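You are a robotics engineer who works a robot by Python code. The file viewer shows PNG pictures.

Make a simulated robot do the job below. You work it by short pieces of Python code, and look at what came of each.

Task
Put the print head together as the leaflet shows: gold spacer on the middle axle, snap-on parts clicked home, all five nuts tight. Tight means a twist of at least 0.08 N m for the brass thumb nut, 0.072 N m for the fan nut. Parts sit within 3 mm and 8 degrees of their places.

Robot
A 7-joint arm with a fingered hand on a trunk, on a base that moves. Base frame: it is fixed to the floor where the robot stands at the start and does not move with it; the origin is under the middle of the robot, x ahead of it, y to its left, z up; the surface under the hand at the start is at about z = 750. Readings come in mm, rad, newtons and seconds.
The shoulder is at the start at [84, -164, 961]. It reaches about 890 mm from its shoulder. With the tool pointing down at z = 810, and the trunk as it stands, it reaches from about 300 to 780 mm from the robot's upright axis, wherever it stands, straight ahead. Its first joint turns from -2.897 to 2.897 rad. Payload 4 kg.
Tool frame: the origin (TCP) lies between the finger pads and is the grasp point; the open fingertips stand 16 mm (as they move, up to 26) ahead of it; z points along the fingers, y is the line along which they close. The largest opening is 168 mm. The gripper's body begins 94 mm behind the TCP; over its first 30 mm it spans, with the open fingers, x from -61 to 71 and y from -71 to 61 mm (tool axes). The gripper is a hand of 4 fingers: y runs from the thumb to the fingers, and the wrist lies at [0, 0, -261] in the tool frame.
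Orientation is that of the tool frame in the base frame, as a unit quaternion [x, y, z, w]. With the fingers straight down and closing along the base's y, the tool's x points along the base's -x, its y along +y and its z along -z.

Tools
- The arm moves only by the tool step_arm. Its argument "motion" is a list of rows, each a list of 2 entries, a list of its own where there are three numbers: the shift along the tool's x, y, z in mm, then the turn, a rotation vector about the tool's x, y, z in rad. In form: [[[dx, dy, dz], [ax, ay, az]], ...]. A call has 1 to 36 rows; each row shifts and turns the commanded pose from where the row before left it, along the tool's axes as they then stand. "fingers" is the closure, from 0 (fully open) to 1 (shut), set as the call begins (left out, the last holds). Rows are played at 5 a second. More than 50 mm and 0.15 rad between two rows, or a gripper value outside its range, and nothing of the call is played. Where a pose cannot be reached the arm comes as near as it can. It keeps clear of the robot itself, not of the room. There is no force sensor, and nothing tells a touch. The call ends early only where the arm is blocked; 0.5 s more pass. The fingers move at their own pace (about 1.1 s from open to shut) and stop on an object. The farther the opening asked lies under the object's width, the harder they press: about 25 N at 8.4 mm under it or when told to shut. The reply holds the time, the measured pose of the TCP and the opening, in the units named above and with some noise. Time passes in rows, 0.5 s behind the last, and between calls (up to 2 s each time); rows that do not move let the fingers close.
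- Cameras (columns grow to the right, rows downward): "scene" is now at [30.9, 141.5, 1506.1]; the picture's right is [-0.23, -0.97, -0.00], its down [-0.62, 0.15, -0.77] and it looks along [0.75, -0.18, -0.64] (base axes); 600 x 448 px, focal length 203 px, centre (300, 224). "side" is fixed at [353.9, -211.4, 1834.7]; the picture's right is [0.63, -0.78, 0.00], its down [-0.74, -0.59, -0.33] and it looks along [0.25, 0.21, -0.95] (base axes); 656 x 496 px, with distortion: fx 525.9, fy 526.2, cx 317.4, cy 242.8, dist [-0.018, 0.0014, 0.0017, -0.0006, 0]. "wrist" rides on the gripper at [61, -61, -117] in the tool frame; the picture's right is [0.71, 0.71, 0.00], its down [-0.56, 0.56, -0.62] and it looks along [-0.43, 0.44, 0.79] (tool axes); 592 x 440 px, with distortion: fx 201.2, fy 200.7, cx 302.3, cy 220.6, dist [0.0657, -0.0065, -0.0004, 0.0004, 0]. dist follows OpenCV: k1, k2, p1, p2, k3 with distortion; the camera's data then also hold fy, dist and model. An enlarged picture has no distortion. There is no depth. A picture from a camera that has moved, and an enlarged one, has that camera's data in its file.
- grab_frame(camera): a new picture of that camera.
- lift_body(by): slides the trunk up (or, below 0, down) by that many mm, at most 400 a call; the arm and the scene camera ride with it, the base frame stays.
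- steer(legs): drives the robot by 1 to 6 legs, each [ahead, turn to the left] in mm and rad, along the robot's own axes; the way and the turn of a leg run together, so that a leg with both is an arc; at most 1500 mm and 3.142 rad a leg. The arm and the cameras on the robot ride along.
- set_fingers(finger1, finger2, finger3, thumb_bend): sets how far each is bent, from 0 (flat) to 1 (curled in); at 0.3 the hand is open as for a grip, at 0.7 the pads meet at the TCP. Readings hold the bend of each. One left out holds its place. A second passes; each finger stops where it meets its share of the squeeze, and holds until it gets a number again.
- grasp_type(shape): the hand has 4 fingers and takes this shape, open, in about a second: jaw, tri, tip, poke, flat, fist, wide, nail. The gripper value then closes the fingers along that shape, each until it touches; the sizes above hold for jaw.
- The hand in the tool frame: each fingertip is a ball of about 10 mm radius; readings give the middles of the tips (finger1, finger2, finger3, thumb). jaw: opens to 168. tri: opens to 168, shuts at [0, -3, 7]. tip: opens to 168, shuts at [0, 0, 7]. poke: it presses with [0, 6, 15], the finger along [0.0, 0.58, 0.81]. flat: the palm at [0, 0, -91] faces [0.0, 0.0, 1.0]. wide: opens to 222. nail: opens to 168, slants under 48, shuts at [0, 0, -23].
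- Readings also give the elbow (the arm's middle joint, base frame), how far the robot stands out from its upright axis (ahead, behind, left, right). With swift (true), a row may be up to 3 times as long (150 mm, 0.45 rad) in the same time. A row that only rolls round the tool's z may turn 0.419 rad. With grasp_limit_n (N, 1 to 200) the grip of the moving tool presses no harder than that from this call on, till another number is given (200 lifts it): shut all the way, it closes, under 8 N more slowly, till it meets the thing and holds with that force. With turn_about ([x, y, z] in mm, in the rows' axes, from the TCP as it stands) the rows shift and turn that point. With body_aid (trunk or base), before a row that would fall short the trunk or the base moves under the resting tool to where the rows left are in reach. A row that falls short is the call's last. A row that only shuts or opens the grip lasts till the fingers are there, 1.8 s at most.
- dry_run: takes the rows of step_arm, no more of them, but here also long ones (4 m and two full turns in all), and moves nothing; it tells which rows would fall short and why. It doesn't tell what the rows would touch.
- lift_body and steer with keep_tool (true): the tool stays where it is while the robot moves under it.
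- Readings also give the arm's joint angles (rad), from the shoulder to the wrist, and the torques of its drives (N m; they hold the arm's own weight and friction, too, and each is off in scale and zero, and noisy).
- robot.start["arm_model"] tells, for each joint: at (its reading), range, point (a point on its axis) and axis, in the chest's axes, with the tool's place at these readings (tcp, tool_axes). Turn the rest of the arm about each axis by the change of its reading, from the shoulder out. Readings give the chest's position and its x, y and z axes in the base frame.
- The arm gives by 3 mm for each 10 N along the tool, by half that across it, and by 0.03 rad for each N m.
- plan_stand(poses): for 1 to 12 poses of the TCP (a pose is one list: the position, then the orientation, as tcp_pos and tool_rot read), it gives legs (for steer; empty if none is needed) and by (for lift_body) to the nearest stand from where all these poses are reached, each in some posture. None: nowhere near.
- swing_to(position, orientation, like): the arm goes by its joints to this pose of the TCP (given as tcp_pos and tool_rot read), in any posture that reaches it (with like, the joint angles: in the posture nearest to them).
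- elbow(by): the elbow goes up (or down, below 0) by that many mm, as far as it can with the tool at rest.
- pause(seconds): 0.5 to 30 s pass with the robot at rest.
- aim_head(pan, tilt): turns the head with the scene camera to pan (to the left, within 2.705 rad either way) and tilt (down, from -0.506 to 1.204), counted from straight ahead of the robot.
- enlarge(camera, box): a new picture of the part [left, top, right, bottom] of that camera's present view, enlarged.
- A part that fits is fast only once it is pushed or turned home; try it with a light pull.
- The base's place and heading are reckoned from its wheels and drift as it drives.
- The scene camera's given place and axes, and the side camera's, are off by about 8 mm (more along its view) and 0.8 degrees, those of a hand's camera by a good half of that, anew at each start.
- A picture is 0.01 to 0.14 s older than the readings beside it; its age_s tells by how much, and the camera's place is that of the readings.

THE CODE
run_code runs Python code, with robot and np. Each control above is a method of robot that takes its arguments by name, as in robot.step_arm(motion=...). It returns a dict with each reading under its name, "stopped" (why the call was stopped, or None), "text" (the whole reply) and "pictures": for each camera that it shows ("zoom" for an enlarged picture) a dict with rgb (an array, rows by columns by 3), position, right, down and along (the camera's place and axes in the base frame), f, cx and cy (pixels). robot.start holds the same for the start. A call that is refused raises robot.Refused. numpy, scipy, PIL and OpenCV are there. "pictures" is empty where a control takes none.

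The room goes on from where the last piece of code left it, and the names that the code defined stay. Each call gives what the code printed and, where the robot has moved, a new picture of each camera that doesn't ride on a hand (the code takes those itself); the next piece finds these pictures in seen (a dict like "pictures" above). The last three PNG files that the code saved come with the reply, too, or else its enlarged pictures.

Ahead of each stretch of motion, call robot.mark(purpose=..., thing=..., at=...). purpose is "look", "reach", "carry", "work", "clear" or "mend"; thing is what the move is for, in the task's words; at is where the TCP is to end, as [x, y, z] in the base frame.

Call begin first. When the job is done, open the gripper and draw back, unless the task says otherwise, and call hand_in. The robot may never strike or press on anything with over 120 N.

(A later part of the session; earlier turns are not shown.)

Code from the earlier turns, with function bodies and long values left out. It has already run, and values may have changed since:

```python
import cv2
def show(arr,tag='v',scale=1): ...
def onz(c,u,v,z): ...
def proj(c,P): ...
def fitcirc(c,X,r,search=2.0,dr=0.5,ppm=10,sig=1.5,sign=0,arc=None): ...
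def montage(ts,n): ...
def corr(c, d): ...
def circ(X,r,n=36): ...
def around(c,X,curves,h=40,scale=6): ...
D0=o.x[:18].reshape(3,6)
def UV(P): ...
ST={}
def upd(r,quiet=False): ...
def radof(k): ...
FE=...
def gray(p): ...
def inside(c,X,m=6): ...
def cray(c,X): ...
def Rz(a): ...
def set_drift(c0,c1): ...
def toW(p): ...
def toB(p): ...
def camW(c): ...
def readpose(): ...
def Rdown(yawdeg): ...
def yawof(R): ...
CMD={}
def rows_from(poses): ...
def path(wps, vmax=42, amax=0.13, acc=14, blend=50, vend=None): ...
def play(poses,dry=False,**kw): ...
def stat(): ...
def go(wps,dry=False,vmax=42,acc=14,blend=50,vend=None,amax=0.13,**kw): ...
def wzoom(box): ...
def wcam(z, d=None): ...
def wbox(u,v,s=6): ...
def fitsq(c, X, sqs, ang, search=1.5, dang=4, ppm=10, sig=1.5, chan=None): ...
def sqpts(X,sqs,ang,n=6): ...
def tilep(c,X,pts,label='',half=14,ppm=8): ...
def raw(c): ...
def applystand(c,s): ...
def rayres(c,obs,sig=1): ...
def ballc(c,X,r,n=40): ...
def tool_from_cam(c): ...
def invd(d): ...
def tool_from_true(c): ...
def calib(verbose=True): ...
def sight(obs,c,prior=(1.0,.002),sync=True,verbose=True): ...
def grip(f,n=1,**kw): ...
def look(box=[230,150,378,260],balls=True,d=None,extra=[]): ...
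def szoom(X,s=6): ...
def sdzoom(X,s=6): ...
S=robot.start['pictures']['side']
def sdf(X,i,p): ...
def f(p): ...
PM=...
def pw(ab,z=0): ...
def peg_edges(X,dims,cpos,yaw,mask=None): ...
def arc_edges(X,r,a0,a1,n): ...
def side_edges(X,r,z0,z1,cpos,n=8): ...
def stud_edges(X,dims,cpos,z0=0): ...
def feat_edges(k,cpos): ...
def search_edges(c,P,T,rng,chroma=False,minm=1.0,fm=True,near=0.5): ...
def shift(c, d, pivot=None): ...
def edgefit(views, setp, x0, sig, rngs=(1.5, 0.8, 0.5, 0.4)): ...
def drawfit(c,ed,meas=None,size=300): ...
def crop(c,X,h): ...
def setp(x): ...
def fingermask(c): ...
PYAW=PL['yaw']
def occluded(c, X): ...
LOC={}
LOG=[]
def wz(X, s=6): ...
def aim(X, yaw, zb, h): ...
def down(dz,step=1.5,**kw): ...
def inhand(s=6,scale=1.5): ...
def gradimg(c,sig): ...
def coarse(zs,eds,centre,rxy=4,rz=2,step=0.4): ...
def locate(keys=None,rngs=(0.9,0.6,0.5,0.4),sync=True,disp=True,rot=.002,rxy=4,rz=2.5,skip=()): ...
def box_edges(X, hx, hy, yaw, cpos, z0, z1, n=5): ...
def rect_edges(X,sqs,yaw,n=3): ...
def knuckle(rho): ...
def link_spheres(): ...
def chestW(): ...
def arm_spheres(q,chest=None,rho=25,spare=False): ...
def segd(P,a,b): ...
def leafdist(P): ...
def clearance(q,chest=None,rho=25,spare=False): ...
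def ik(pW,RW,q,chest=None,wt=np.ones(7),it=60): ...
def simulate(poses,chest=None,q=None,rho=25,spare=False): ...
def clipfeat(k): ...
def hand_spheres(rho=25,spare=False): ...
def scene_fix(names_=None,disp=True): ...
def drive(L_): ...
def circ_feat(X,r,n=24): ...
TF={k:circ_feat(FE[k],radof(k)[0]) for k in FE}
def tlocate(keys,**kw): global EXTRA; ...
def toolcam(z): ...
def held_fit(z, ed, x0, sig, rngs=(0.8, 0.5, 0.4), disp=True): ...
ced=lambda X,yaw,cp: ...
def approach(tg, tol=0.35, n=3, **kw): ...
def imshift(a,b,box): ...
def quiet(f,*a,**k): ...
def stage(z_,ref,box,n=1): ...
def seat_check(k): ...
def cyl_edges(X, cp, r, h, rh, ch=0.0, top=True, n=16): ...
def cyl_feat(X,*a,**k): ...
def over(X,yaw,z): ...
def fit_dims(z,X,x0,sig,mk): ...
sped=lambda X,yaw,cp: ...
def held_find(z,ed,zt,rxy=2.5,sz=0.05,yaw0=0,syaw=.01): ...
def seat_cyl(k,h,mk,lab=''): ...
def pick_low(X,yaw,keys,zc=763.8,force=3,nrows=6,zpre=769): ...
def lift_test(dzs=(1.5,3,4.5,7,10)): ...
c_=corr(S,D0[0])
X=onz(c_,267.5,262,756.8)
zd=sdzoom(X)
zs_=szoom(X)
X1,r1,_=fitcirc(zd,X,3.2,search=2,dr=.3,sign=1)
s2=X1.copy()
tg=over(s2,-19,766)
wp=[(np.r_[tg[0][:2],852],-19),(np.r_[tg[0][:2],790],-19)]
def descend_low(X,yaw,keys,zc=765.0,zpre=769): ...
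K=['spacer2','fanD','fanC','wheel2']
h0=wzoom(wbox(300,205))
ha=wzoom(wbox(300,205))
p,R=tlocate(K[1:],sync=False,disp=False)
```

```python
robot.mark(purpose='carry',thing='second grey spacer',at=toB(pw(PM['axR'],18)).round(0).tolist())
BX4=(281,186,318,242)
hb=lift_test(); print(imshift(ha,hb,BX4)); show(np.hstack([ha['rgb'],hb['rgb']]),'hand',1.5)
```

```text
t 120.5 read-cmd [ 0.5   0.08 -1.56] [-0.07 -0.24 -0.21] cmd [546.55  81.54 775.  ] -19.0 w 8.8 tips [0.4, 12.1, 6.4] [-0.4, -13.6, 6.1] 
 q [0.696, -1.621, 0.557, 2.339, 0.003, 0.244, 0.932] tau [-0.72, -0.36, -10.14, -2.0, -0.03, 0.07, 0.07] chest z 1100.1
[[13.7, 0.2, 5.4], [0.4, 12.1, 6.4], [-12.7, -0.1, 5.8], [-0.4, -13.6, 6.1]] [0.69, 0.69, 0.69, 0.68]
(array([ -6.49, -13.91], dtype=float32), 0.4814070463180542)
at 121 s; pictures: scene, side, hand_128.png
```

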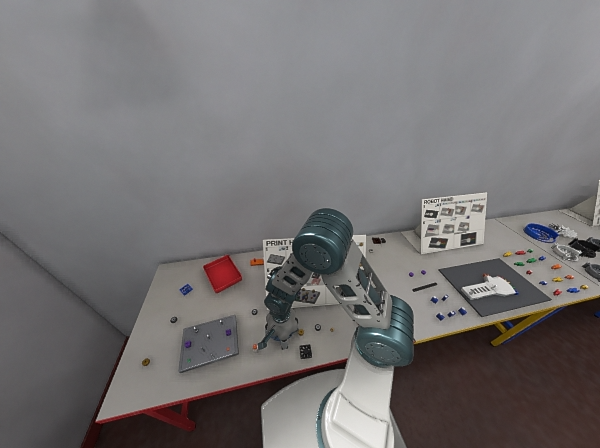

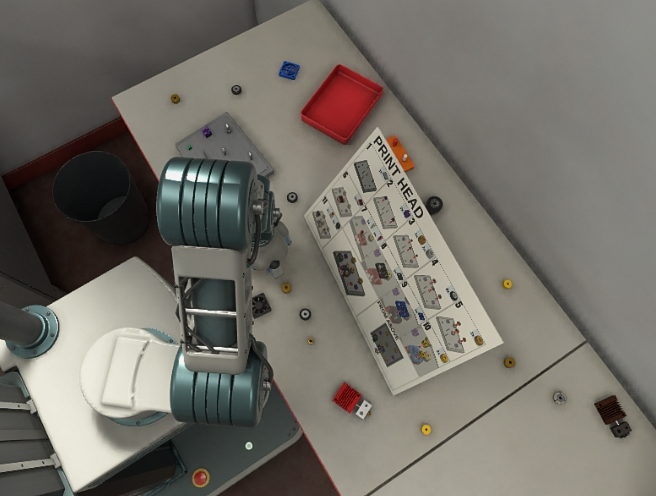

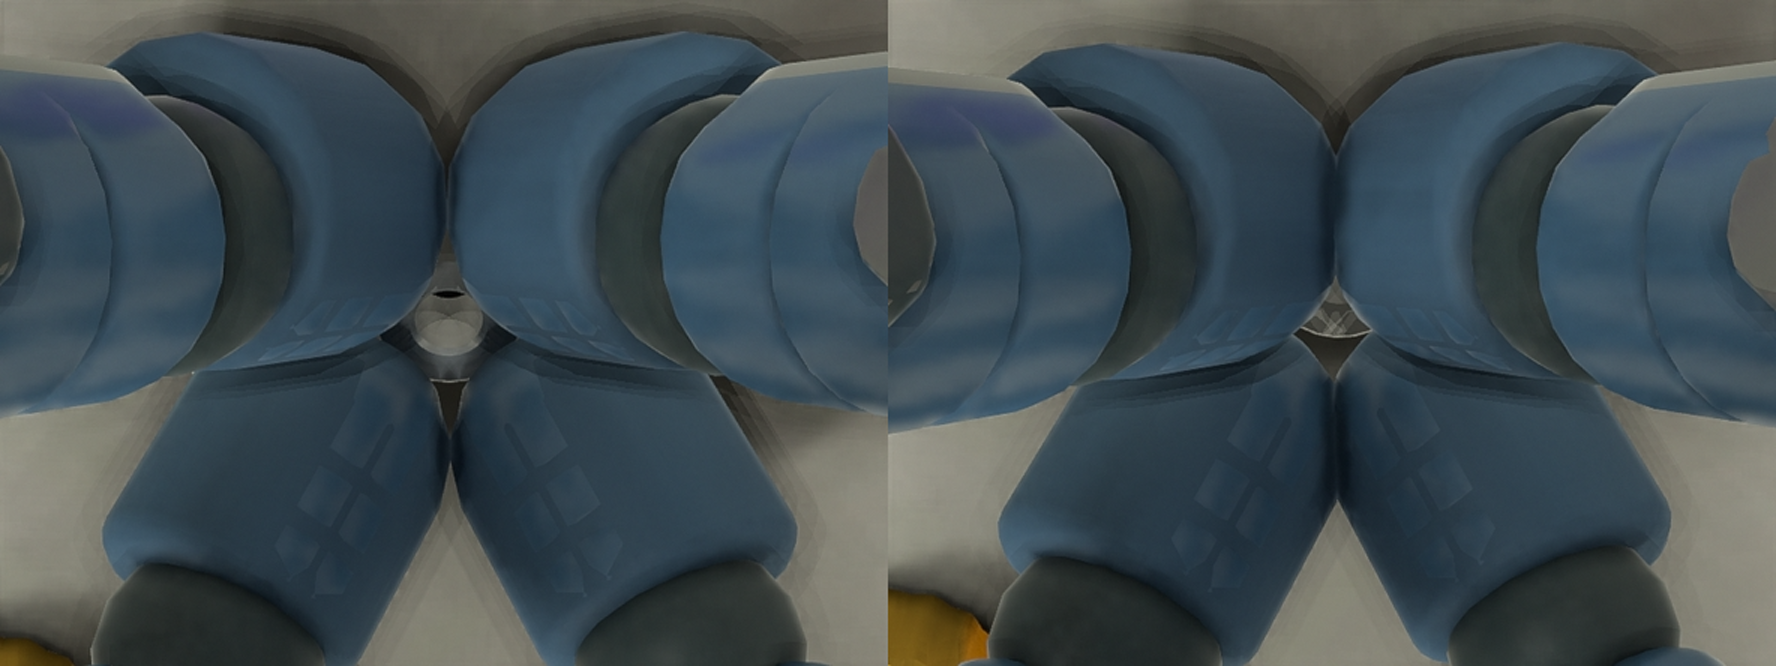

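```python
robot.mark(purpose='mend',thing='second grey spacer',at=toB(s2+[0,0,-18]).round(0).tolist())
YN=PYAW-20; tg=over(s2,YN,815)
go([(np.r_[CMD['p'][:2],795],None),tg],vmax=16,acc=7,blend=10)
r=upd(robot.grasp_type(shape='nail'))
grip(0.86,n=4,grasp_limit_n=25)
go([(np.r_[tg[0][:2],752],YN)],vmax=14,acc=7,vend=3); print(ST['fingertips'],ST['bend'])
p,R=tlocate(K,sync=False); print(p-tg[0]); show(LOC['w']['rgb'],'w',1.5)
h0=wzoom(wbox(300,235,4)); show(h0['rgb'],'hand',2)
```

```text
t 122.0 read-cmd [-0.23  1.22 -0.56] [ 0.01 -0.42  0.1 ] cmd [546.48  81.46 815.  ] -34.1 w 7.8 tips [0.0, 13.1, 6.6] [-0.4, -13.6, 6.1] 
 q [0.696, -1.627, 0.396, 2.368, 0.005, 0.372, 1.196] tau [-0.53, 0.44, -8.99, -3.09, 0.0, -0.03, 0.0] chest z 1100.1
t 126.1 read-cmd [ 0.07  1.22 -0.76] [ 0.01 -0.42  0.2 ] cmd [546.48  81.46 815.  ] -34.1 w 24.2 tips [0.1, 22.3, -24.1] [0.1, -20.8, -23.3] 
 q [0.696, -1.625, 0.398, 2.368, 0.005, 0.372, 1.194] tau [-0.27, -0.11, -9.26, -2.96, -0.02, 0.01, 0.03] chest z 1100.1
 tips [[125.0, -0.5, -13.0], [0.1, 22.3, -24.1], [-125.0, -0.2, -13.0], [0.1, -20.8, -23.3]] bend [0.04, 0.72, 0.04, 0.48]
t 127.9 read-cmd [ 1.18 -0.92  1.04] [-0.09 -0.22 -0.31] cmd [546.48  81.46 752.  ] -34.1 w 24.2 tips [0.1, 22.3, -24.1] [0.1, -20.8, -23.3] 
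 q [0.724, -1.646, 0.649, 2.299, 0.005, 0.192, 1.196] tau [-0.11, -0.37, -10.17, -1.57, 0.02, -0.07, 0.05] chest z 1100.1
[[125.0, -0.5, -13.0], [0.1, 22.3, -24.1], [-124.2, 0.6, -13.3], [0.1, -20.8, -23.3]] [0.04, 0.72, 0.04, 0.48]
sight [546.93  80.   751.06] yaw -34.43 tilt [ 0.27 -0.12] | -cmd [ 0.46 -1.46 -0.94] -0.35 | -read [-0.72 -0.54 -1.97] 
   fix [-0.18  0.35  0.29  0.01 -0.01 -0.02] sd [0.25 0.34 0.28] {'spacer2': 35, 'fanD': 0, 'fanC': 0, 'wheel2': 24} rms 0.94
[  0.46  -1.46 -63.94]
at 128 s; pictures: scene, side, loc_129.png, w_130.png, hand_131.png
```

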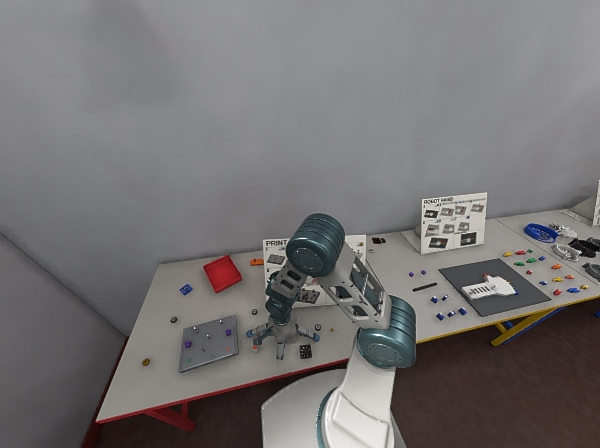

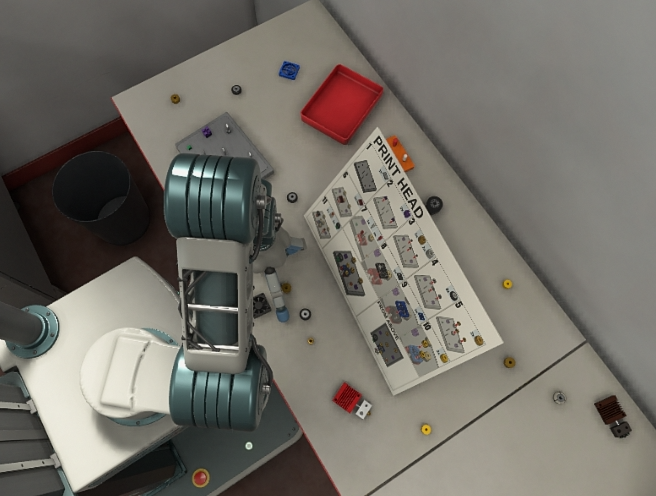

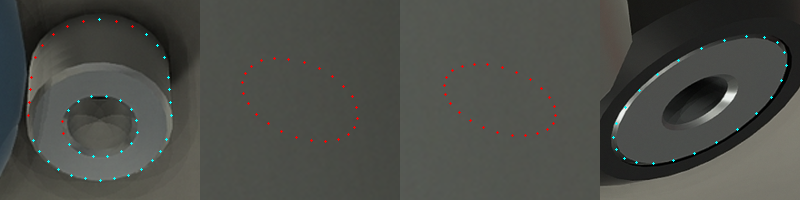

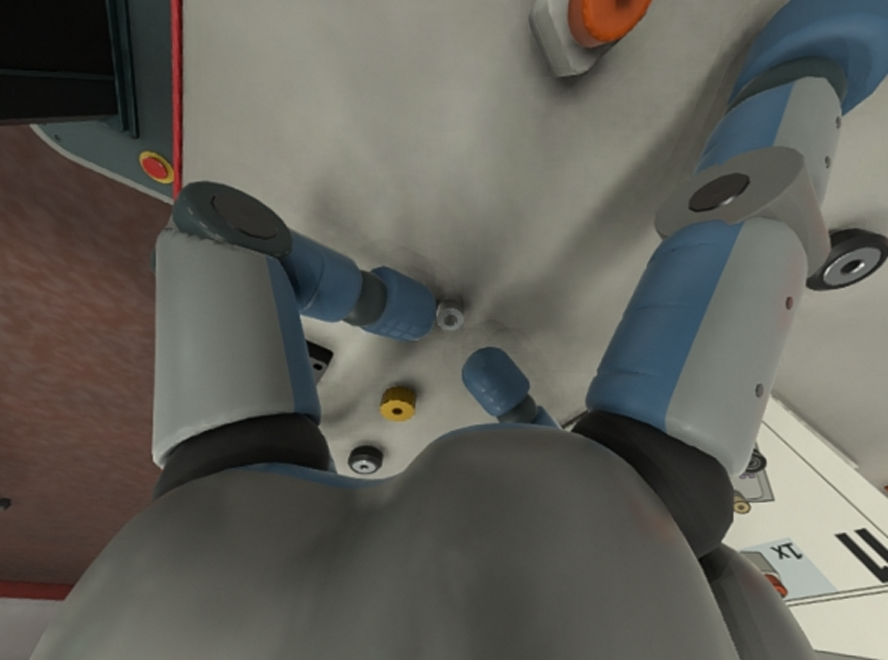

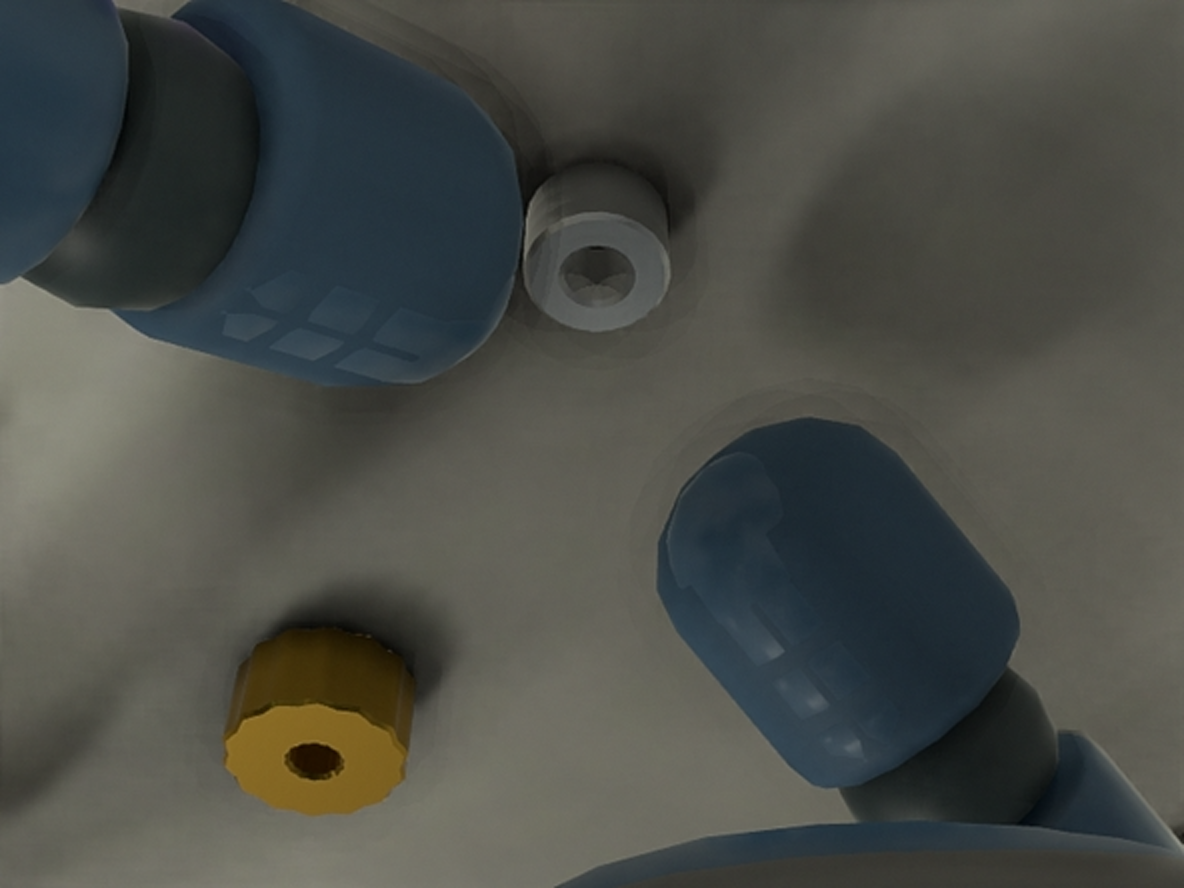

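```python
K=['spacer2','brass2','wheel3']
p,R=tlocate(K,sync=False,disp=False); CMD['p']=p.copy()
for z_ in (746.5,742.5,738.5):
    quiet(play,[(np.r_[tg[0][:2],z_+2],CMD['R']),(np.r_[tg[0][:2],z_],CMD['R'])])
    p,R=quiet(tlocate,K,sync=False,disp=False); print(z_,p-CMD['p'],'tau',ST['joint torques'][2:6],ST['fingertips'],ST['bend'],round(LOC['rms'],2))
    if p[2]-z_>6: break
h1_=wzoom(wbox(300,235,4)); show(h1_['rgb'],'hand',1.6)
```

```text
sight [547.38  77.73 748.18] yaw -34.79 tilt [ 0.28 -1.  ] | -cmd [ 0.9  -3.73 -3.82] -0.71 | -read [-0.28 -2.81 -4.86] 
   fix [ 0.78  0.01 -3.87 -0.85 -0.02 -0.39] sd [0.27 0.12 0.55] {'spacer2': 42, 'brass2': 17, 'wheel3': 24} rms 0.77
746.5 [ 0.29  0.17 -1.57] tau [-10.39, -2.13, -0.04, -0.04] [[125.0, -0.5, -13.0], [0.1, 22.3, -24.1], [-124.2, 0.6, -13.3], [0.1, -20.8, -23.3]] [0.04, 0.72, 0.04, 0.48] 0.79
742.5 [ 0.08  1.91 -0.74] tau [-10.56, -1.88, 0.03, -0.04] [[125.0, -0.5, -13.0], [0.1, 22.3, -24.1], [-124.2, 0.6, -13.3], [0.1, -20.8, -23.3]] [0.04, 0.72, 0.04, 0.48] 0.87
738.5 [-0.06  1.43  0.48] tau [-10.05, -1.42, -0.03, -0.04] [[125.4, 0.4, -14.6], [0.1, 22.3, -24.1], [-125.0, 0.3, -14.2], [0.1, -20.8, -23.3]] [0.02, 0.72, 0.02, 0.48] 1.02
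at 130 s; pictures: scene, side, loc_134.png, loc_135.png, hand_136.png
```

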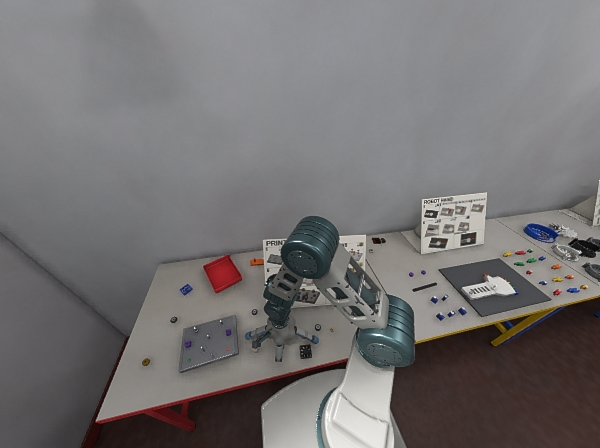

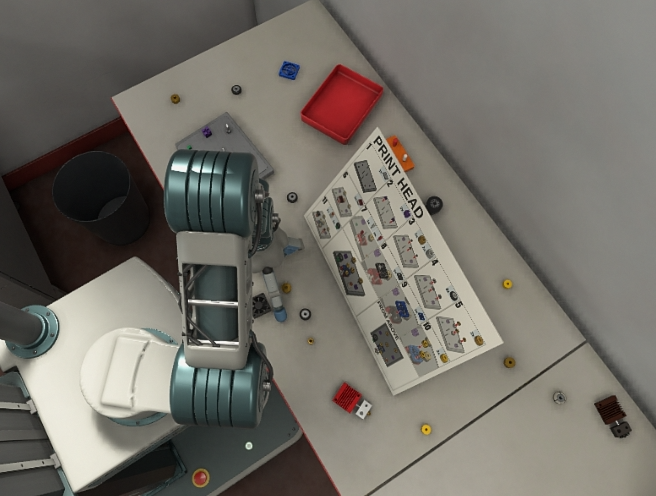

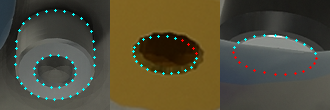

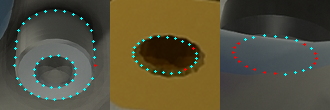

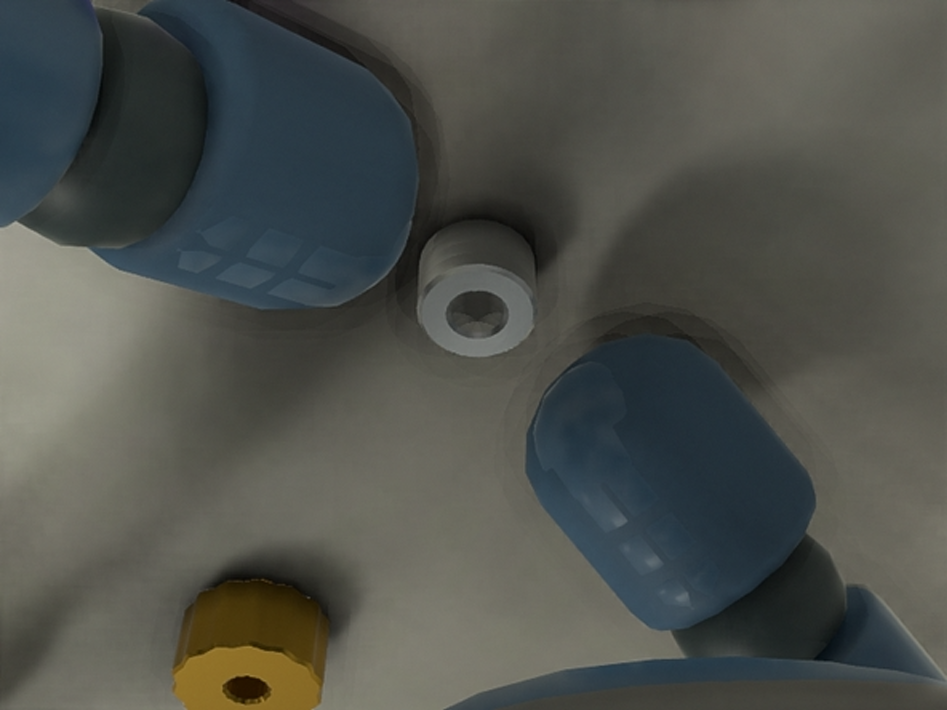

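```python
import inspect
z=wzoom(wbox(300,235,4))
show(z['rgb'])
```

```text
at 130 s; pictures: v_137.png
```

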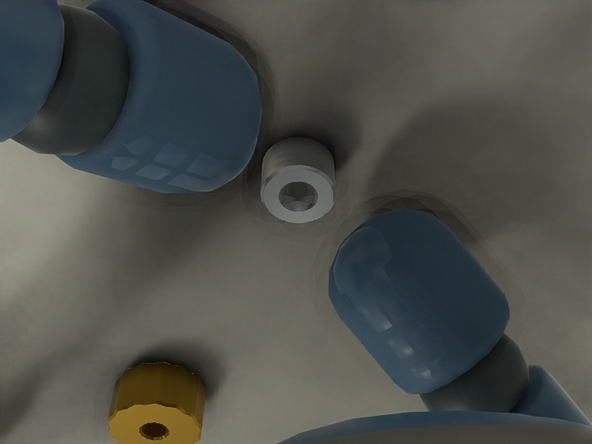

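```python
print(TF.keys(), TF['spacer2'][0], LOC.get('bias'))
print('read',readpose()[0])
for K in (['spacer2','wheel2'],['spacer2','wheel2','brass2']):
    try:
        p,R=tlocate(K,sync=False,disp=True,rxy=4,rz=4)
    except Exception as e: print(e)
```

```text
dict_keys(['brass1', 'brass2', 'fannut1', 'wheel1', 'wheel2', 'wheel3', 'fanA', 'fanB', 'fanC', 'fanD', 'hotA', 'hotB', 'hotH', 'hotT', 'gA', 'gB', 'gC', 'gD', 'other', 'brass3', 'fannut2', 'clip2', 'blower', 'spacer2']) [546.2   81.76 756.8 ] [ 0.71  0.09 -4.41]
read [545.65  85.55 742.84]
sight [546.45  83.01 738.82] yaw -34.49 tilt [ 0.28 -0.21] | -cmd [-0.03  1.55  0.32] -0.41 | -read [ 0.79 -2.54 -4.02] 
   fix [ 0.61 -1.76 -3.88 -0.02 -0.   -0.  ] sd [0.28 0.5  0.57] {'spacer2': 48} rms 0.63
sight [546.39  83.08 739.17] yaw -34.61 tilt [ 0.29 -1.21] | -cmd [-0.09  1.63  0.67] -0.53 | -read [ 0.74 -2.46 -3.66] 
   fix [ 0.73  0.45 -5.   -1.02 -0.01 -0.13] sd [0.34 0.22 1.02] {'spacer2': 47, 'brass2': 23} rms 0.88
at 130 s; pictures: loc_138.png, loc_139.png
```

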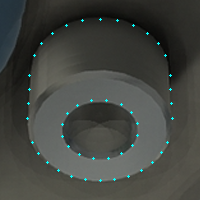

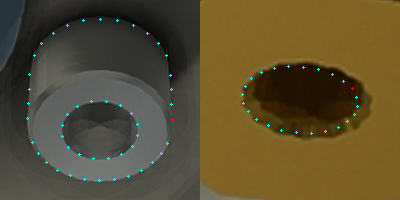

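```python
w=robot.grab_frame(camera='wrist')['pictures']['wrist']; show(w['rgb'],'w',2)
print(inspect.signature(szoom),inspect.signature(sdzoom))
for l in LOG[-12:]:
    print(l['stand'],l['n'],l['tcp'],np.array(l['true']['position'])-wcam(l['cam'])['position'])
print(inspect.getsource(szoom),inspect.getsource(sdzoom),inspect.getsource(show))
```

```text
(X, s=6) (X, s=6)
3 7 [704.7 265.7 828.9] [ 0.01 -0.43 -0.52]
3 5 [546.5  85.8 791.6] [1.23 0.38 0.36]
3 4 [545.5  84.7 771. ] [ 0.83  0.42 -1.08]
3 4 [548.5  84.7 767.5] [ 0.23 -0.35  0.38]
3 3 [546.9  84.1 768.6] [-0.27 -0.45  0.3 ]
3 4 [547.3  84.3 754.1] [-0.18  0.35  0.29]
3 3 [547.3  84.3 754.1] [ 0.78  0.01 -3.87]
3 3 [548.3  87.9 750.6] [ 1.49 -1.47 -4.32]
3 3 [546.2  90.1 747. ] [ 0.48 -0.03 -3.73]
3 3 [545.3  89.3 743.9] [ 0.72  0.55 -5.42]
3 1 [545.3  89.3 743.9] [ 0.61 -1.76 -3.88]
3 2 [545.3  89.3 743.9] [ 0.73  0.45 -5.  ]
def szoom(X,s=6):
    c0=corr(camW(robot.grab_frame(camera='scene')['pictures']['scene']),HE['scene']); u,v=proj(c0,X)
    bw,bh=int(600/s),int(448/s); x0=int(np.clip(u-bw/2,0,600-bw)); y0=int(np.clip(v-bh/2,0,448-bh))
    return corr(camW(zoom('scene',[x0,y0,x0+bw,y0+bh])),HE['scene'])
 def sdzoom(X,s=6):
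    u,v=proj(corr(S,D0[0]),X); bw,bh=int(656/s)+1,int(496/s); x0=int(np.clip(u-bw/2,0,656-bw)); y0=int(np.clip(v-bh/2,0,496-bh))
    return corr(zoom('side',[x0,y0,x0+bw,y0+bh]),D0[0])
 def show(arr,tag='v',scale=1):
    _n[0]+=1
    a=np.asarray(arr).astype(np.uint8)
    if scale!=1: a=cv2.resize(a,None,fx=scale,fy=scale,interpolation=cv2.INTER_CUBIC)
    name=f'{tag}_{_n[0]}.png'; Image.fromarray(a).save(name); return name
at 130 s; pictures: w_140.png
```

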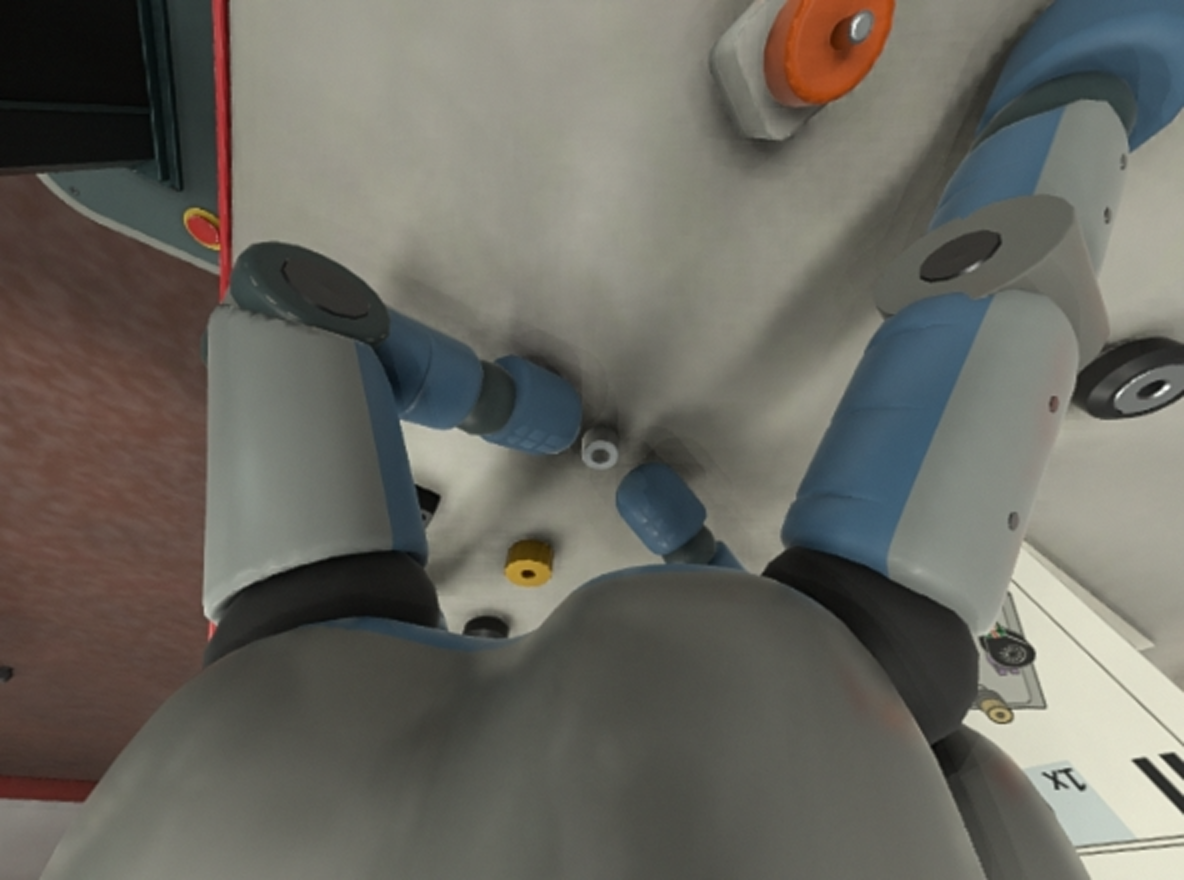

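```python
z=wzoom(wbox(300,225,6))
ims=[]
for zt in (-12,-14,-16,-18):
    t,yw,im=held_find(z,sped,zt,rxy=5); ims.append(im)
show(montage(ims,4),'h')
print(ST['fingertips'],ST['bend'],ST['joint torques'])
```

```text
held (tool frame) [ -4.86   4.12 -12.01] yaw 0.0 n 44 rms 1.21
held (tool frame) [ -3.61   2.98 -14.01] yaw 0.0 n 42 rms 0.84
held (tool frame) [ -2.41   1.8  -16.  ] yaw 0.0 n 42 rms 0.75
held (tool frame) [ -1.15   0.58 -18.  ] yaw 0.0 n 47 rms 0.67
[[125.4, 0.4, -14.6], [0.1, 22.3, -24.1], [-125.0, 0.3, -14.2], [0.1, -20.8, -23.3]] [0.02, 0.72, 0.02, 0.48] [-0.61, -0.01, -10.05, -1.42, -0.03, -0.04, 0.04]
at 130 s; pictures: h_141.png
```

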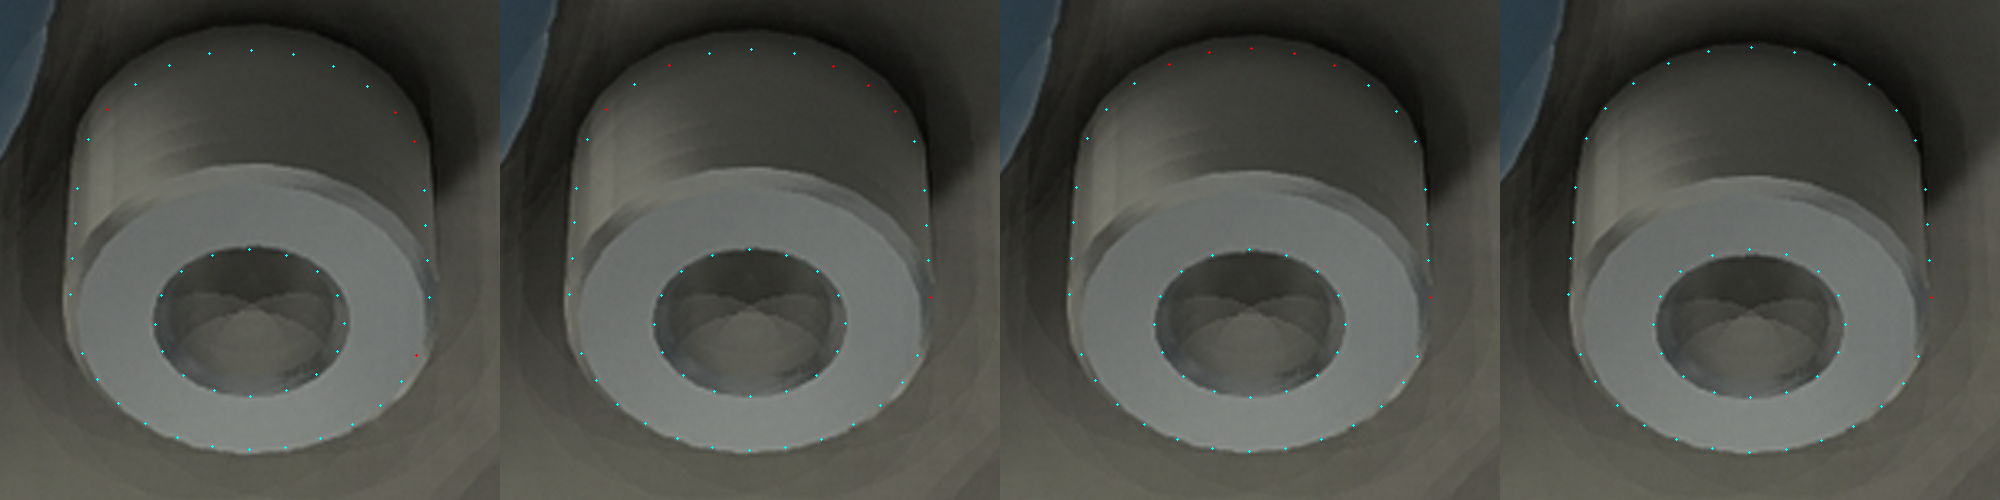

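```python
w=robot.grab_frame(camera='wrist')['pictures']['wrist']; cw=wcam(w)
ts=[]
for k,X,r in (('wheel2',TF['wheel2'][0],2.9),('probe',np.array([561.5,183,789.2]),2.5),('brass2',TF['brass2'][0],2.9),('s2',s2,3.35)):
    uv=proj(cw,X); z=wcam(wzoom(wbox(*uv,6))); im=z['rgb'].copy()
    for sh,col in ((np.zeros(3),(0,255,0)),(np.array([.61,-1.76,-3.88]),(255,0,0))):
        c=shift(z,sh); P,_=arc_edges(X,r,0,2*np.pi,24)
        for u,v in proj(c,P): cv2.circle(im,(int(round(u)),int(round(v))),1,col,-1)
    ts.append(im); print(k,uv)
show(np.vstack([np.hstack(ts[:2]),np.hstack(ts[2:])]),'c')
```

```text
wheel2 [577.31 192.44]
probe [432.88   8.77]
brass2 [264.23 285.65]
s2 [300.56 226.45]
at 130 s; pictures: c_142.png
```

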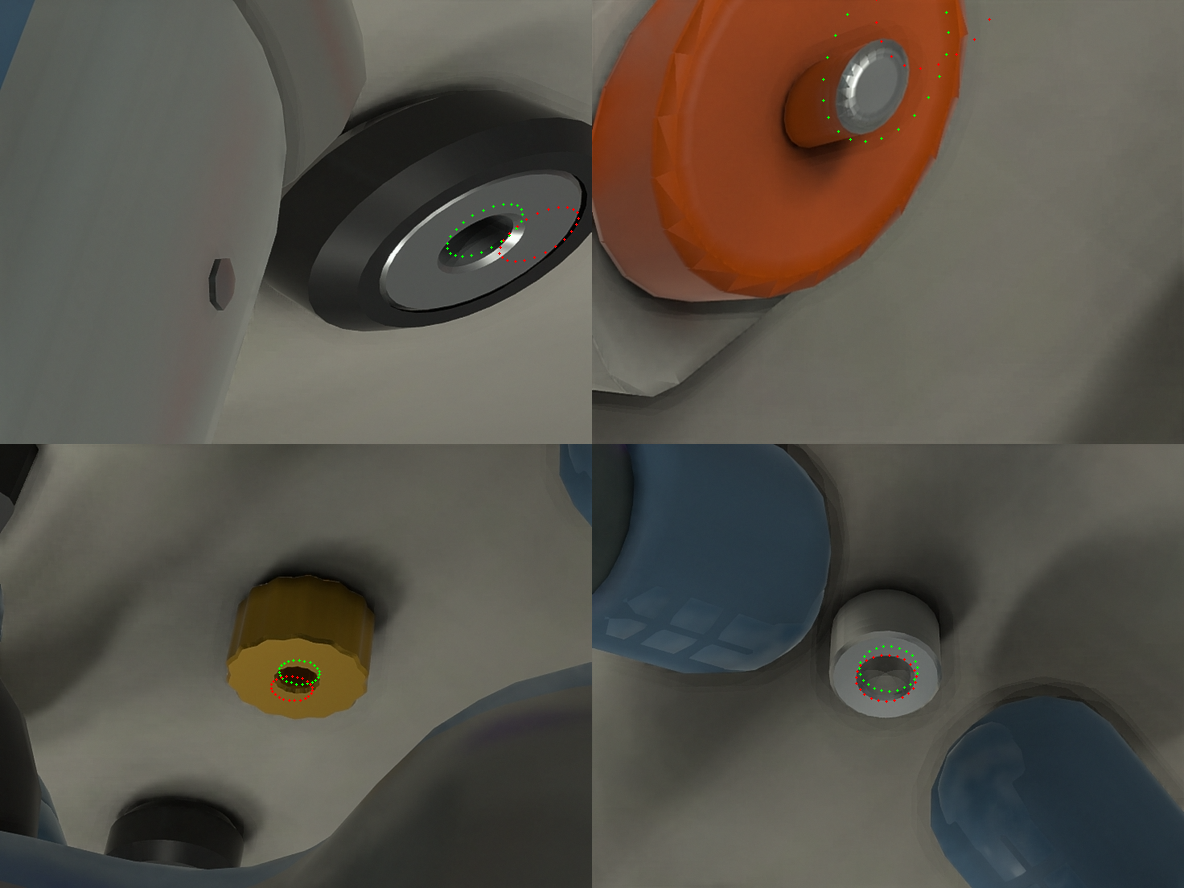

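```python
LOC['bias']=np.zeros(3)
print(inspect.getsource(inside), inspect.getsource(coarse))
zs=[wcam(wzoom(wbox(*proj(cw,X),6))) for X in (TF['wheel2'][0],s2,TF['brass2'][0])]
st_={}
def setp(x): st_['x']=x
eds=[lambda cp:cyl_edges(TF['wheel2'][0],cp,1,0,st_['x'][9],top=False,n=24),
     lambda cp:cyl_edges(s2+[0,0,st_['x'][7]-8],cp,st_['x'][6],st_['x'][7],st_['x'][8],0.5),
     lambda cp:cyl_edges(TF['brass2'][0],cp,1,0,st_['x'][10],top=False,n=24)]
views=[((lambda x,z=z:shift(z,x[:6])),ed,False) for z,ed in zip(zs,eds)]
x,s,meas=edgefit(views,setp,np.r_[0.3,-1,-.3,0,0,0,6.55,8.3,3.4,3.2,3.0],np.r_[[2.]*3,[.003]*3,.3,.3,.3,.3,.3],rngs=(1.0,.7,.5,.4))
print(x, np.sqrt(np.mean(s.fun[11:]**2)))
p,R=tool_from_true(shift(cw,x[:6])); print(p,yawof(R), 'spacer in tool', R.T@(s2-p))
show(montage([drawfit(cam(x),ed,m,500) for (cam,ed,_),m in zip(views,meas)],3),'f')
```

```text
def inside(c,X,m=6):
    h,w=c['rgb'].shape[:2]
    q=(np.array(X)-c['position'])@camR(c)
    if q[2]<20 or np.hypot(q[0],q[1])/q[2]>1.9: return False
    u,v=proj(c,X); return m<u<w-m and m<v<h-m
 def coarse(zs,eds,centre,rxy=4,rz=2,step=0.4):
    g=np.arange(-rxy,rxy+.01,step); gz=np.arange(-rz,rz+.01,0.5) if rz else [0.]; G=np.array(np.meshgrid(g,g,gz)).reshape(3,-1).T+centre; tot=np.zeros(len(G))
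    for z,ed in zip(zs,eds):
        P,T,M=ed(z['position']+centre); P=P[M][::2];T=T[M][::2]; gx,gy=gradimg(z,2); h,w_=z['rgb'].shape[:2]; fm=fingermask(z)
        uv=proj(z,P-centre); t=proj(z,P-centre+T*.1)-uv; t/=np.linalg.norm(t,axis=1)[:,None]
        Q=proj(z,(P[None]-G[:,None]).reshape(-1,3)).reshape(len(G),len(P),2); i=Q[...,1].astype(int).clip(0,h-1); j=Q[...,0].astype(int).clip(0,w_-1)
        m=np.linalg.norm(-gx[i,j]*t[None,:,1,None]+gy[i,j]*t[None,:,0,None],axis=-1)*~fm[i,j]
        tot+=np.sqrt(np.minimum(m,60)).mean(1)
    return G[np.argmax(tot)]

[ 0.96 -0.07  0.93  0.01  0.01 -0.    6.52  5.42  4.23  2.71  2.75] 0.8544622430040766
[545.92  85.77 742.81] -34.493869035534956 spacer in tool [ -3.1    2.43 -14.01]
at 130 s; pictures: f_143.png
```

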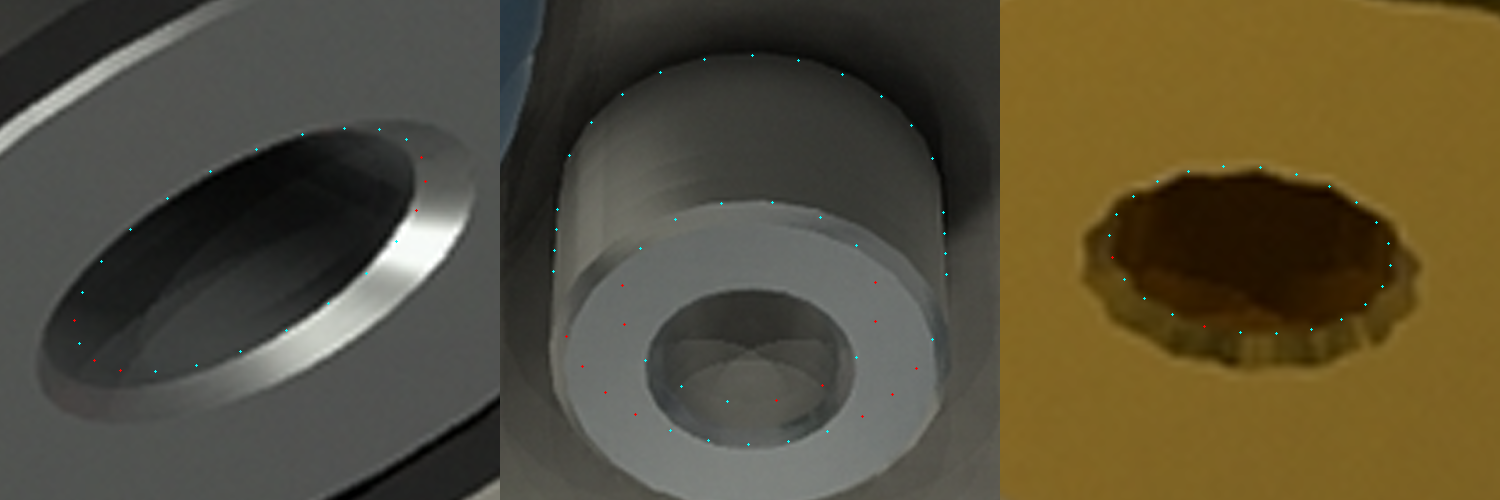

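```python
sped=lambda X,yaw,cp: cyl_edges(X,cp,6.5,8.35,3.4,0.5)
CMD['p']=np.array([545.95,85.5,742.3])
tg=over(s2,YN,737.8)
robot.mark(purpose='mend',thing='second grey spacer',at=list(toB(tg[0])))
play([(np.r_[0.3*CMD['p'][:2]+0.7*tg[0][:2],741.5],CMD['R']),(np.r_[tg[0][:2],739.8],CMD['R']),(tg[0],CMD['R'])]); stat(); print(ST['fingertips'],ST['bend'],readpose()[0])
z=wzoom(wbox(300,225,6)); ims=[]
for zt in (-17,-19):
    t,yw,im=held_find(z,sped,zt,rxy=5); ims.append(im)
show(montage(ims,4),'h'); show(wzoom(wbox(300,235,4))['rgb'])
```

```text
t 131.1 read-cmd [0.48 1.09 2.94] [-0.09 -0.22 -0.31] cmd [546.48  81.46 737.8 ] -34.1 w 24.2 tips [0.1, 22.3, -24.1] [0.1, -20.8, -23.3] 
 q [0.712, -1.641, 0.696, 2.281, 0.005, 0.162, 1.204] tau [0.05, 0.72, -7.94, -1.4, 0.85, -0.07, 0.07] chest z 1100.1
[[127.4, -0.1, -15.8], [0.1, 22.3, -24.1], [-126.8, -0.1, -15.7], [0.1, -20.8, -23.3]] [0.0, 0.72, 0.0, 0.48] [546.96  82.55 740.74]
held (tool frame) [ -1.8    0.38 -17.01] yaw 0.0 n 44 rms 0.85
held (tool frame) [ -0.55  -0.82 -19.  ] yaw 0.0 n 48 rms 0.68
at 131 s; pictures: scene, side, h_144.png, v_145.png
```

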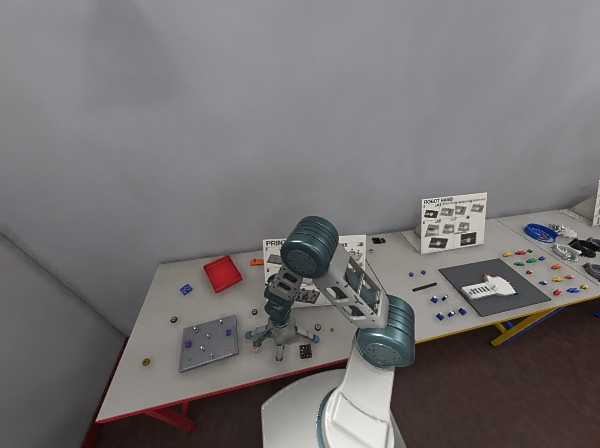

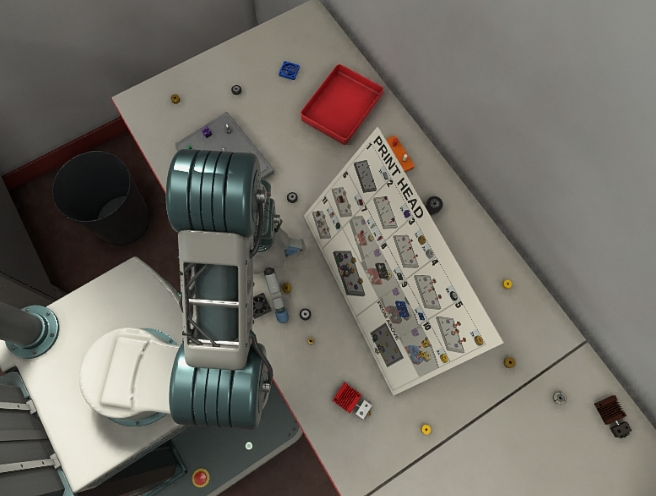

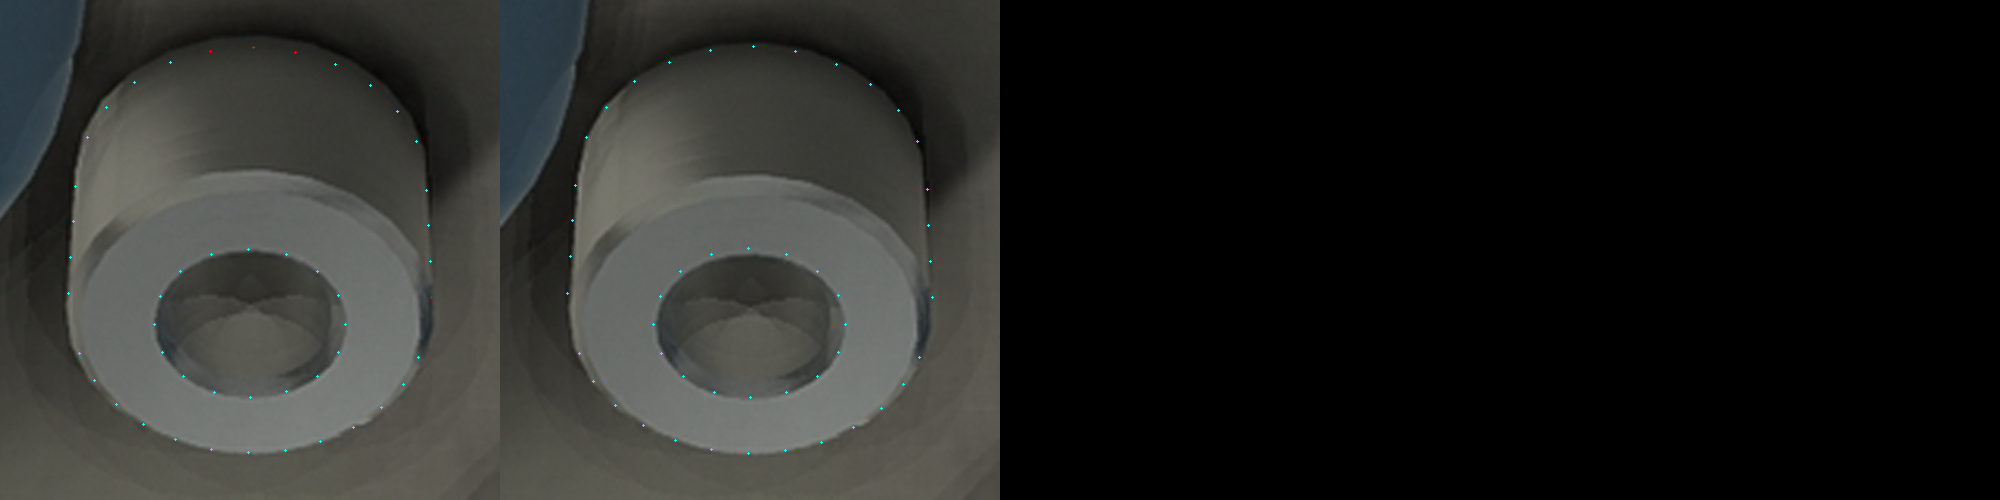

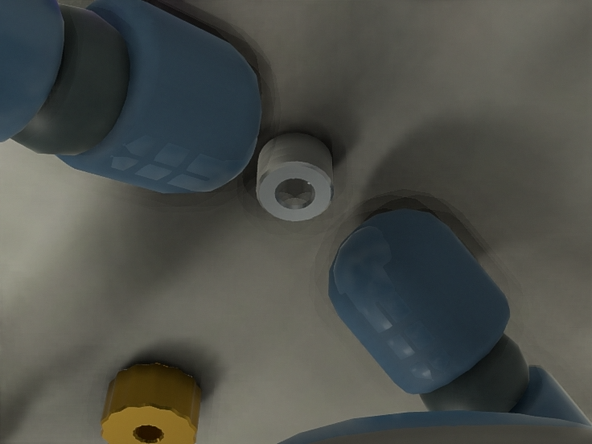

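```python
def gam(a,g=0.6): return (255*(a/255.)**g).astype(np.uint8)
a=wzoom(wbox(275,205,6))['rgb']; b=wzoom(wbox(325,245,6))['rgb']
c=szoom(np.r_[s2[:2],760],6); 
show(np.vstack([np.hstack([gam(a),gam(b)])]),'t',1.5)
show(gam(c['rgb']),'s',2.5)
```

```text
at 131 s; pictures: t_146.png, s_147.png
```

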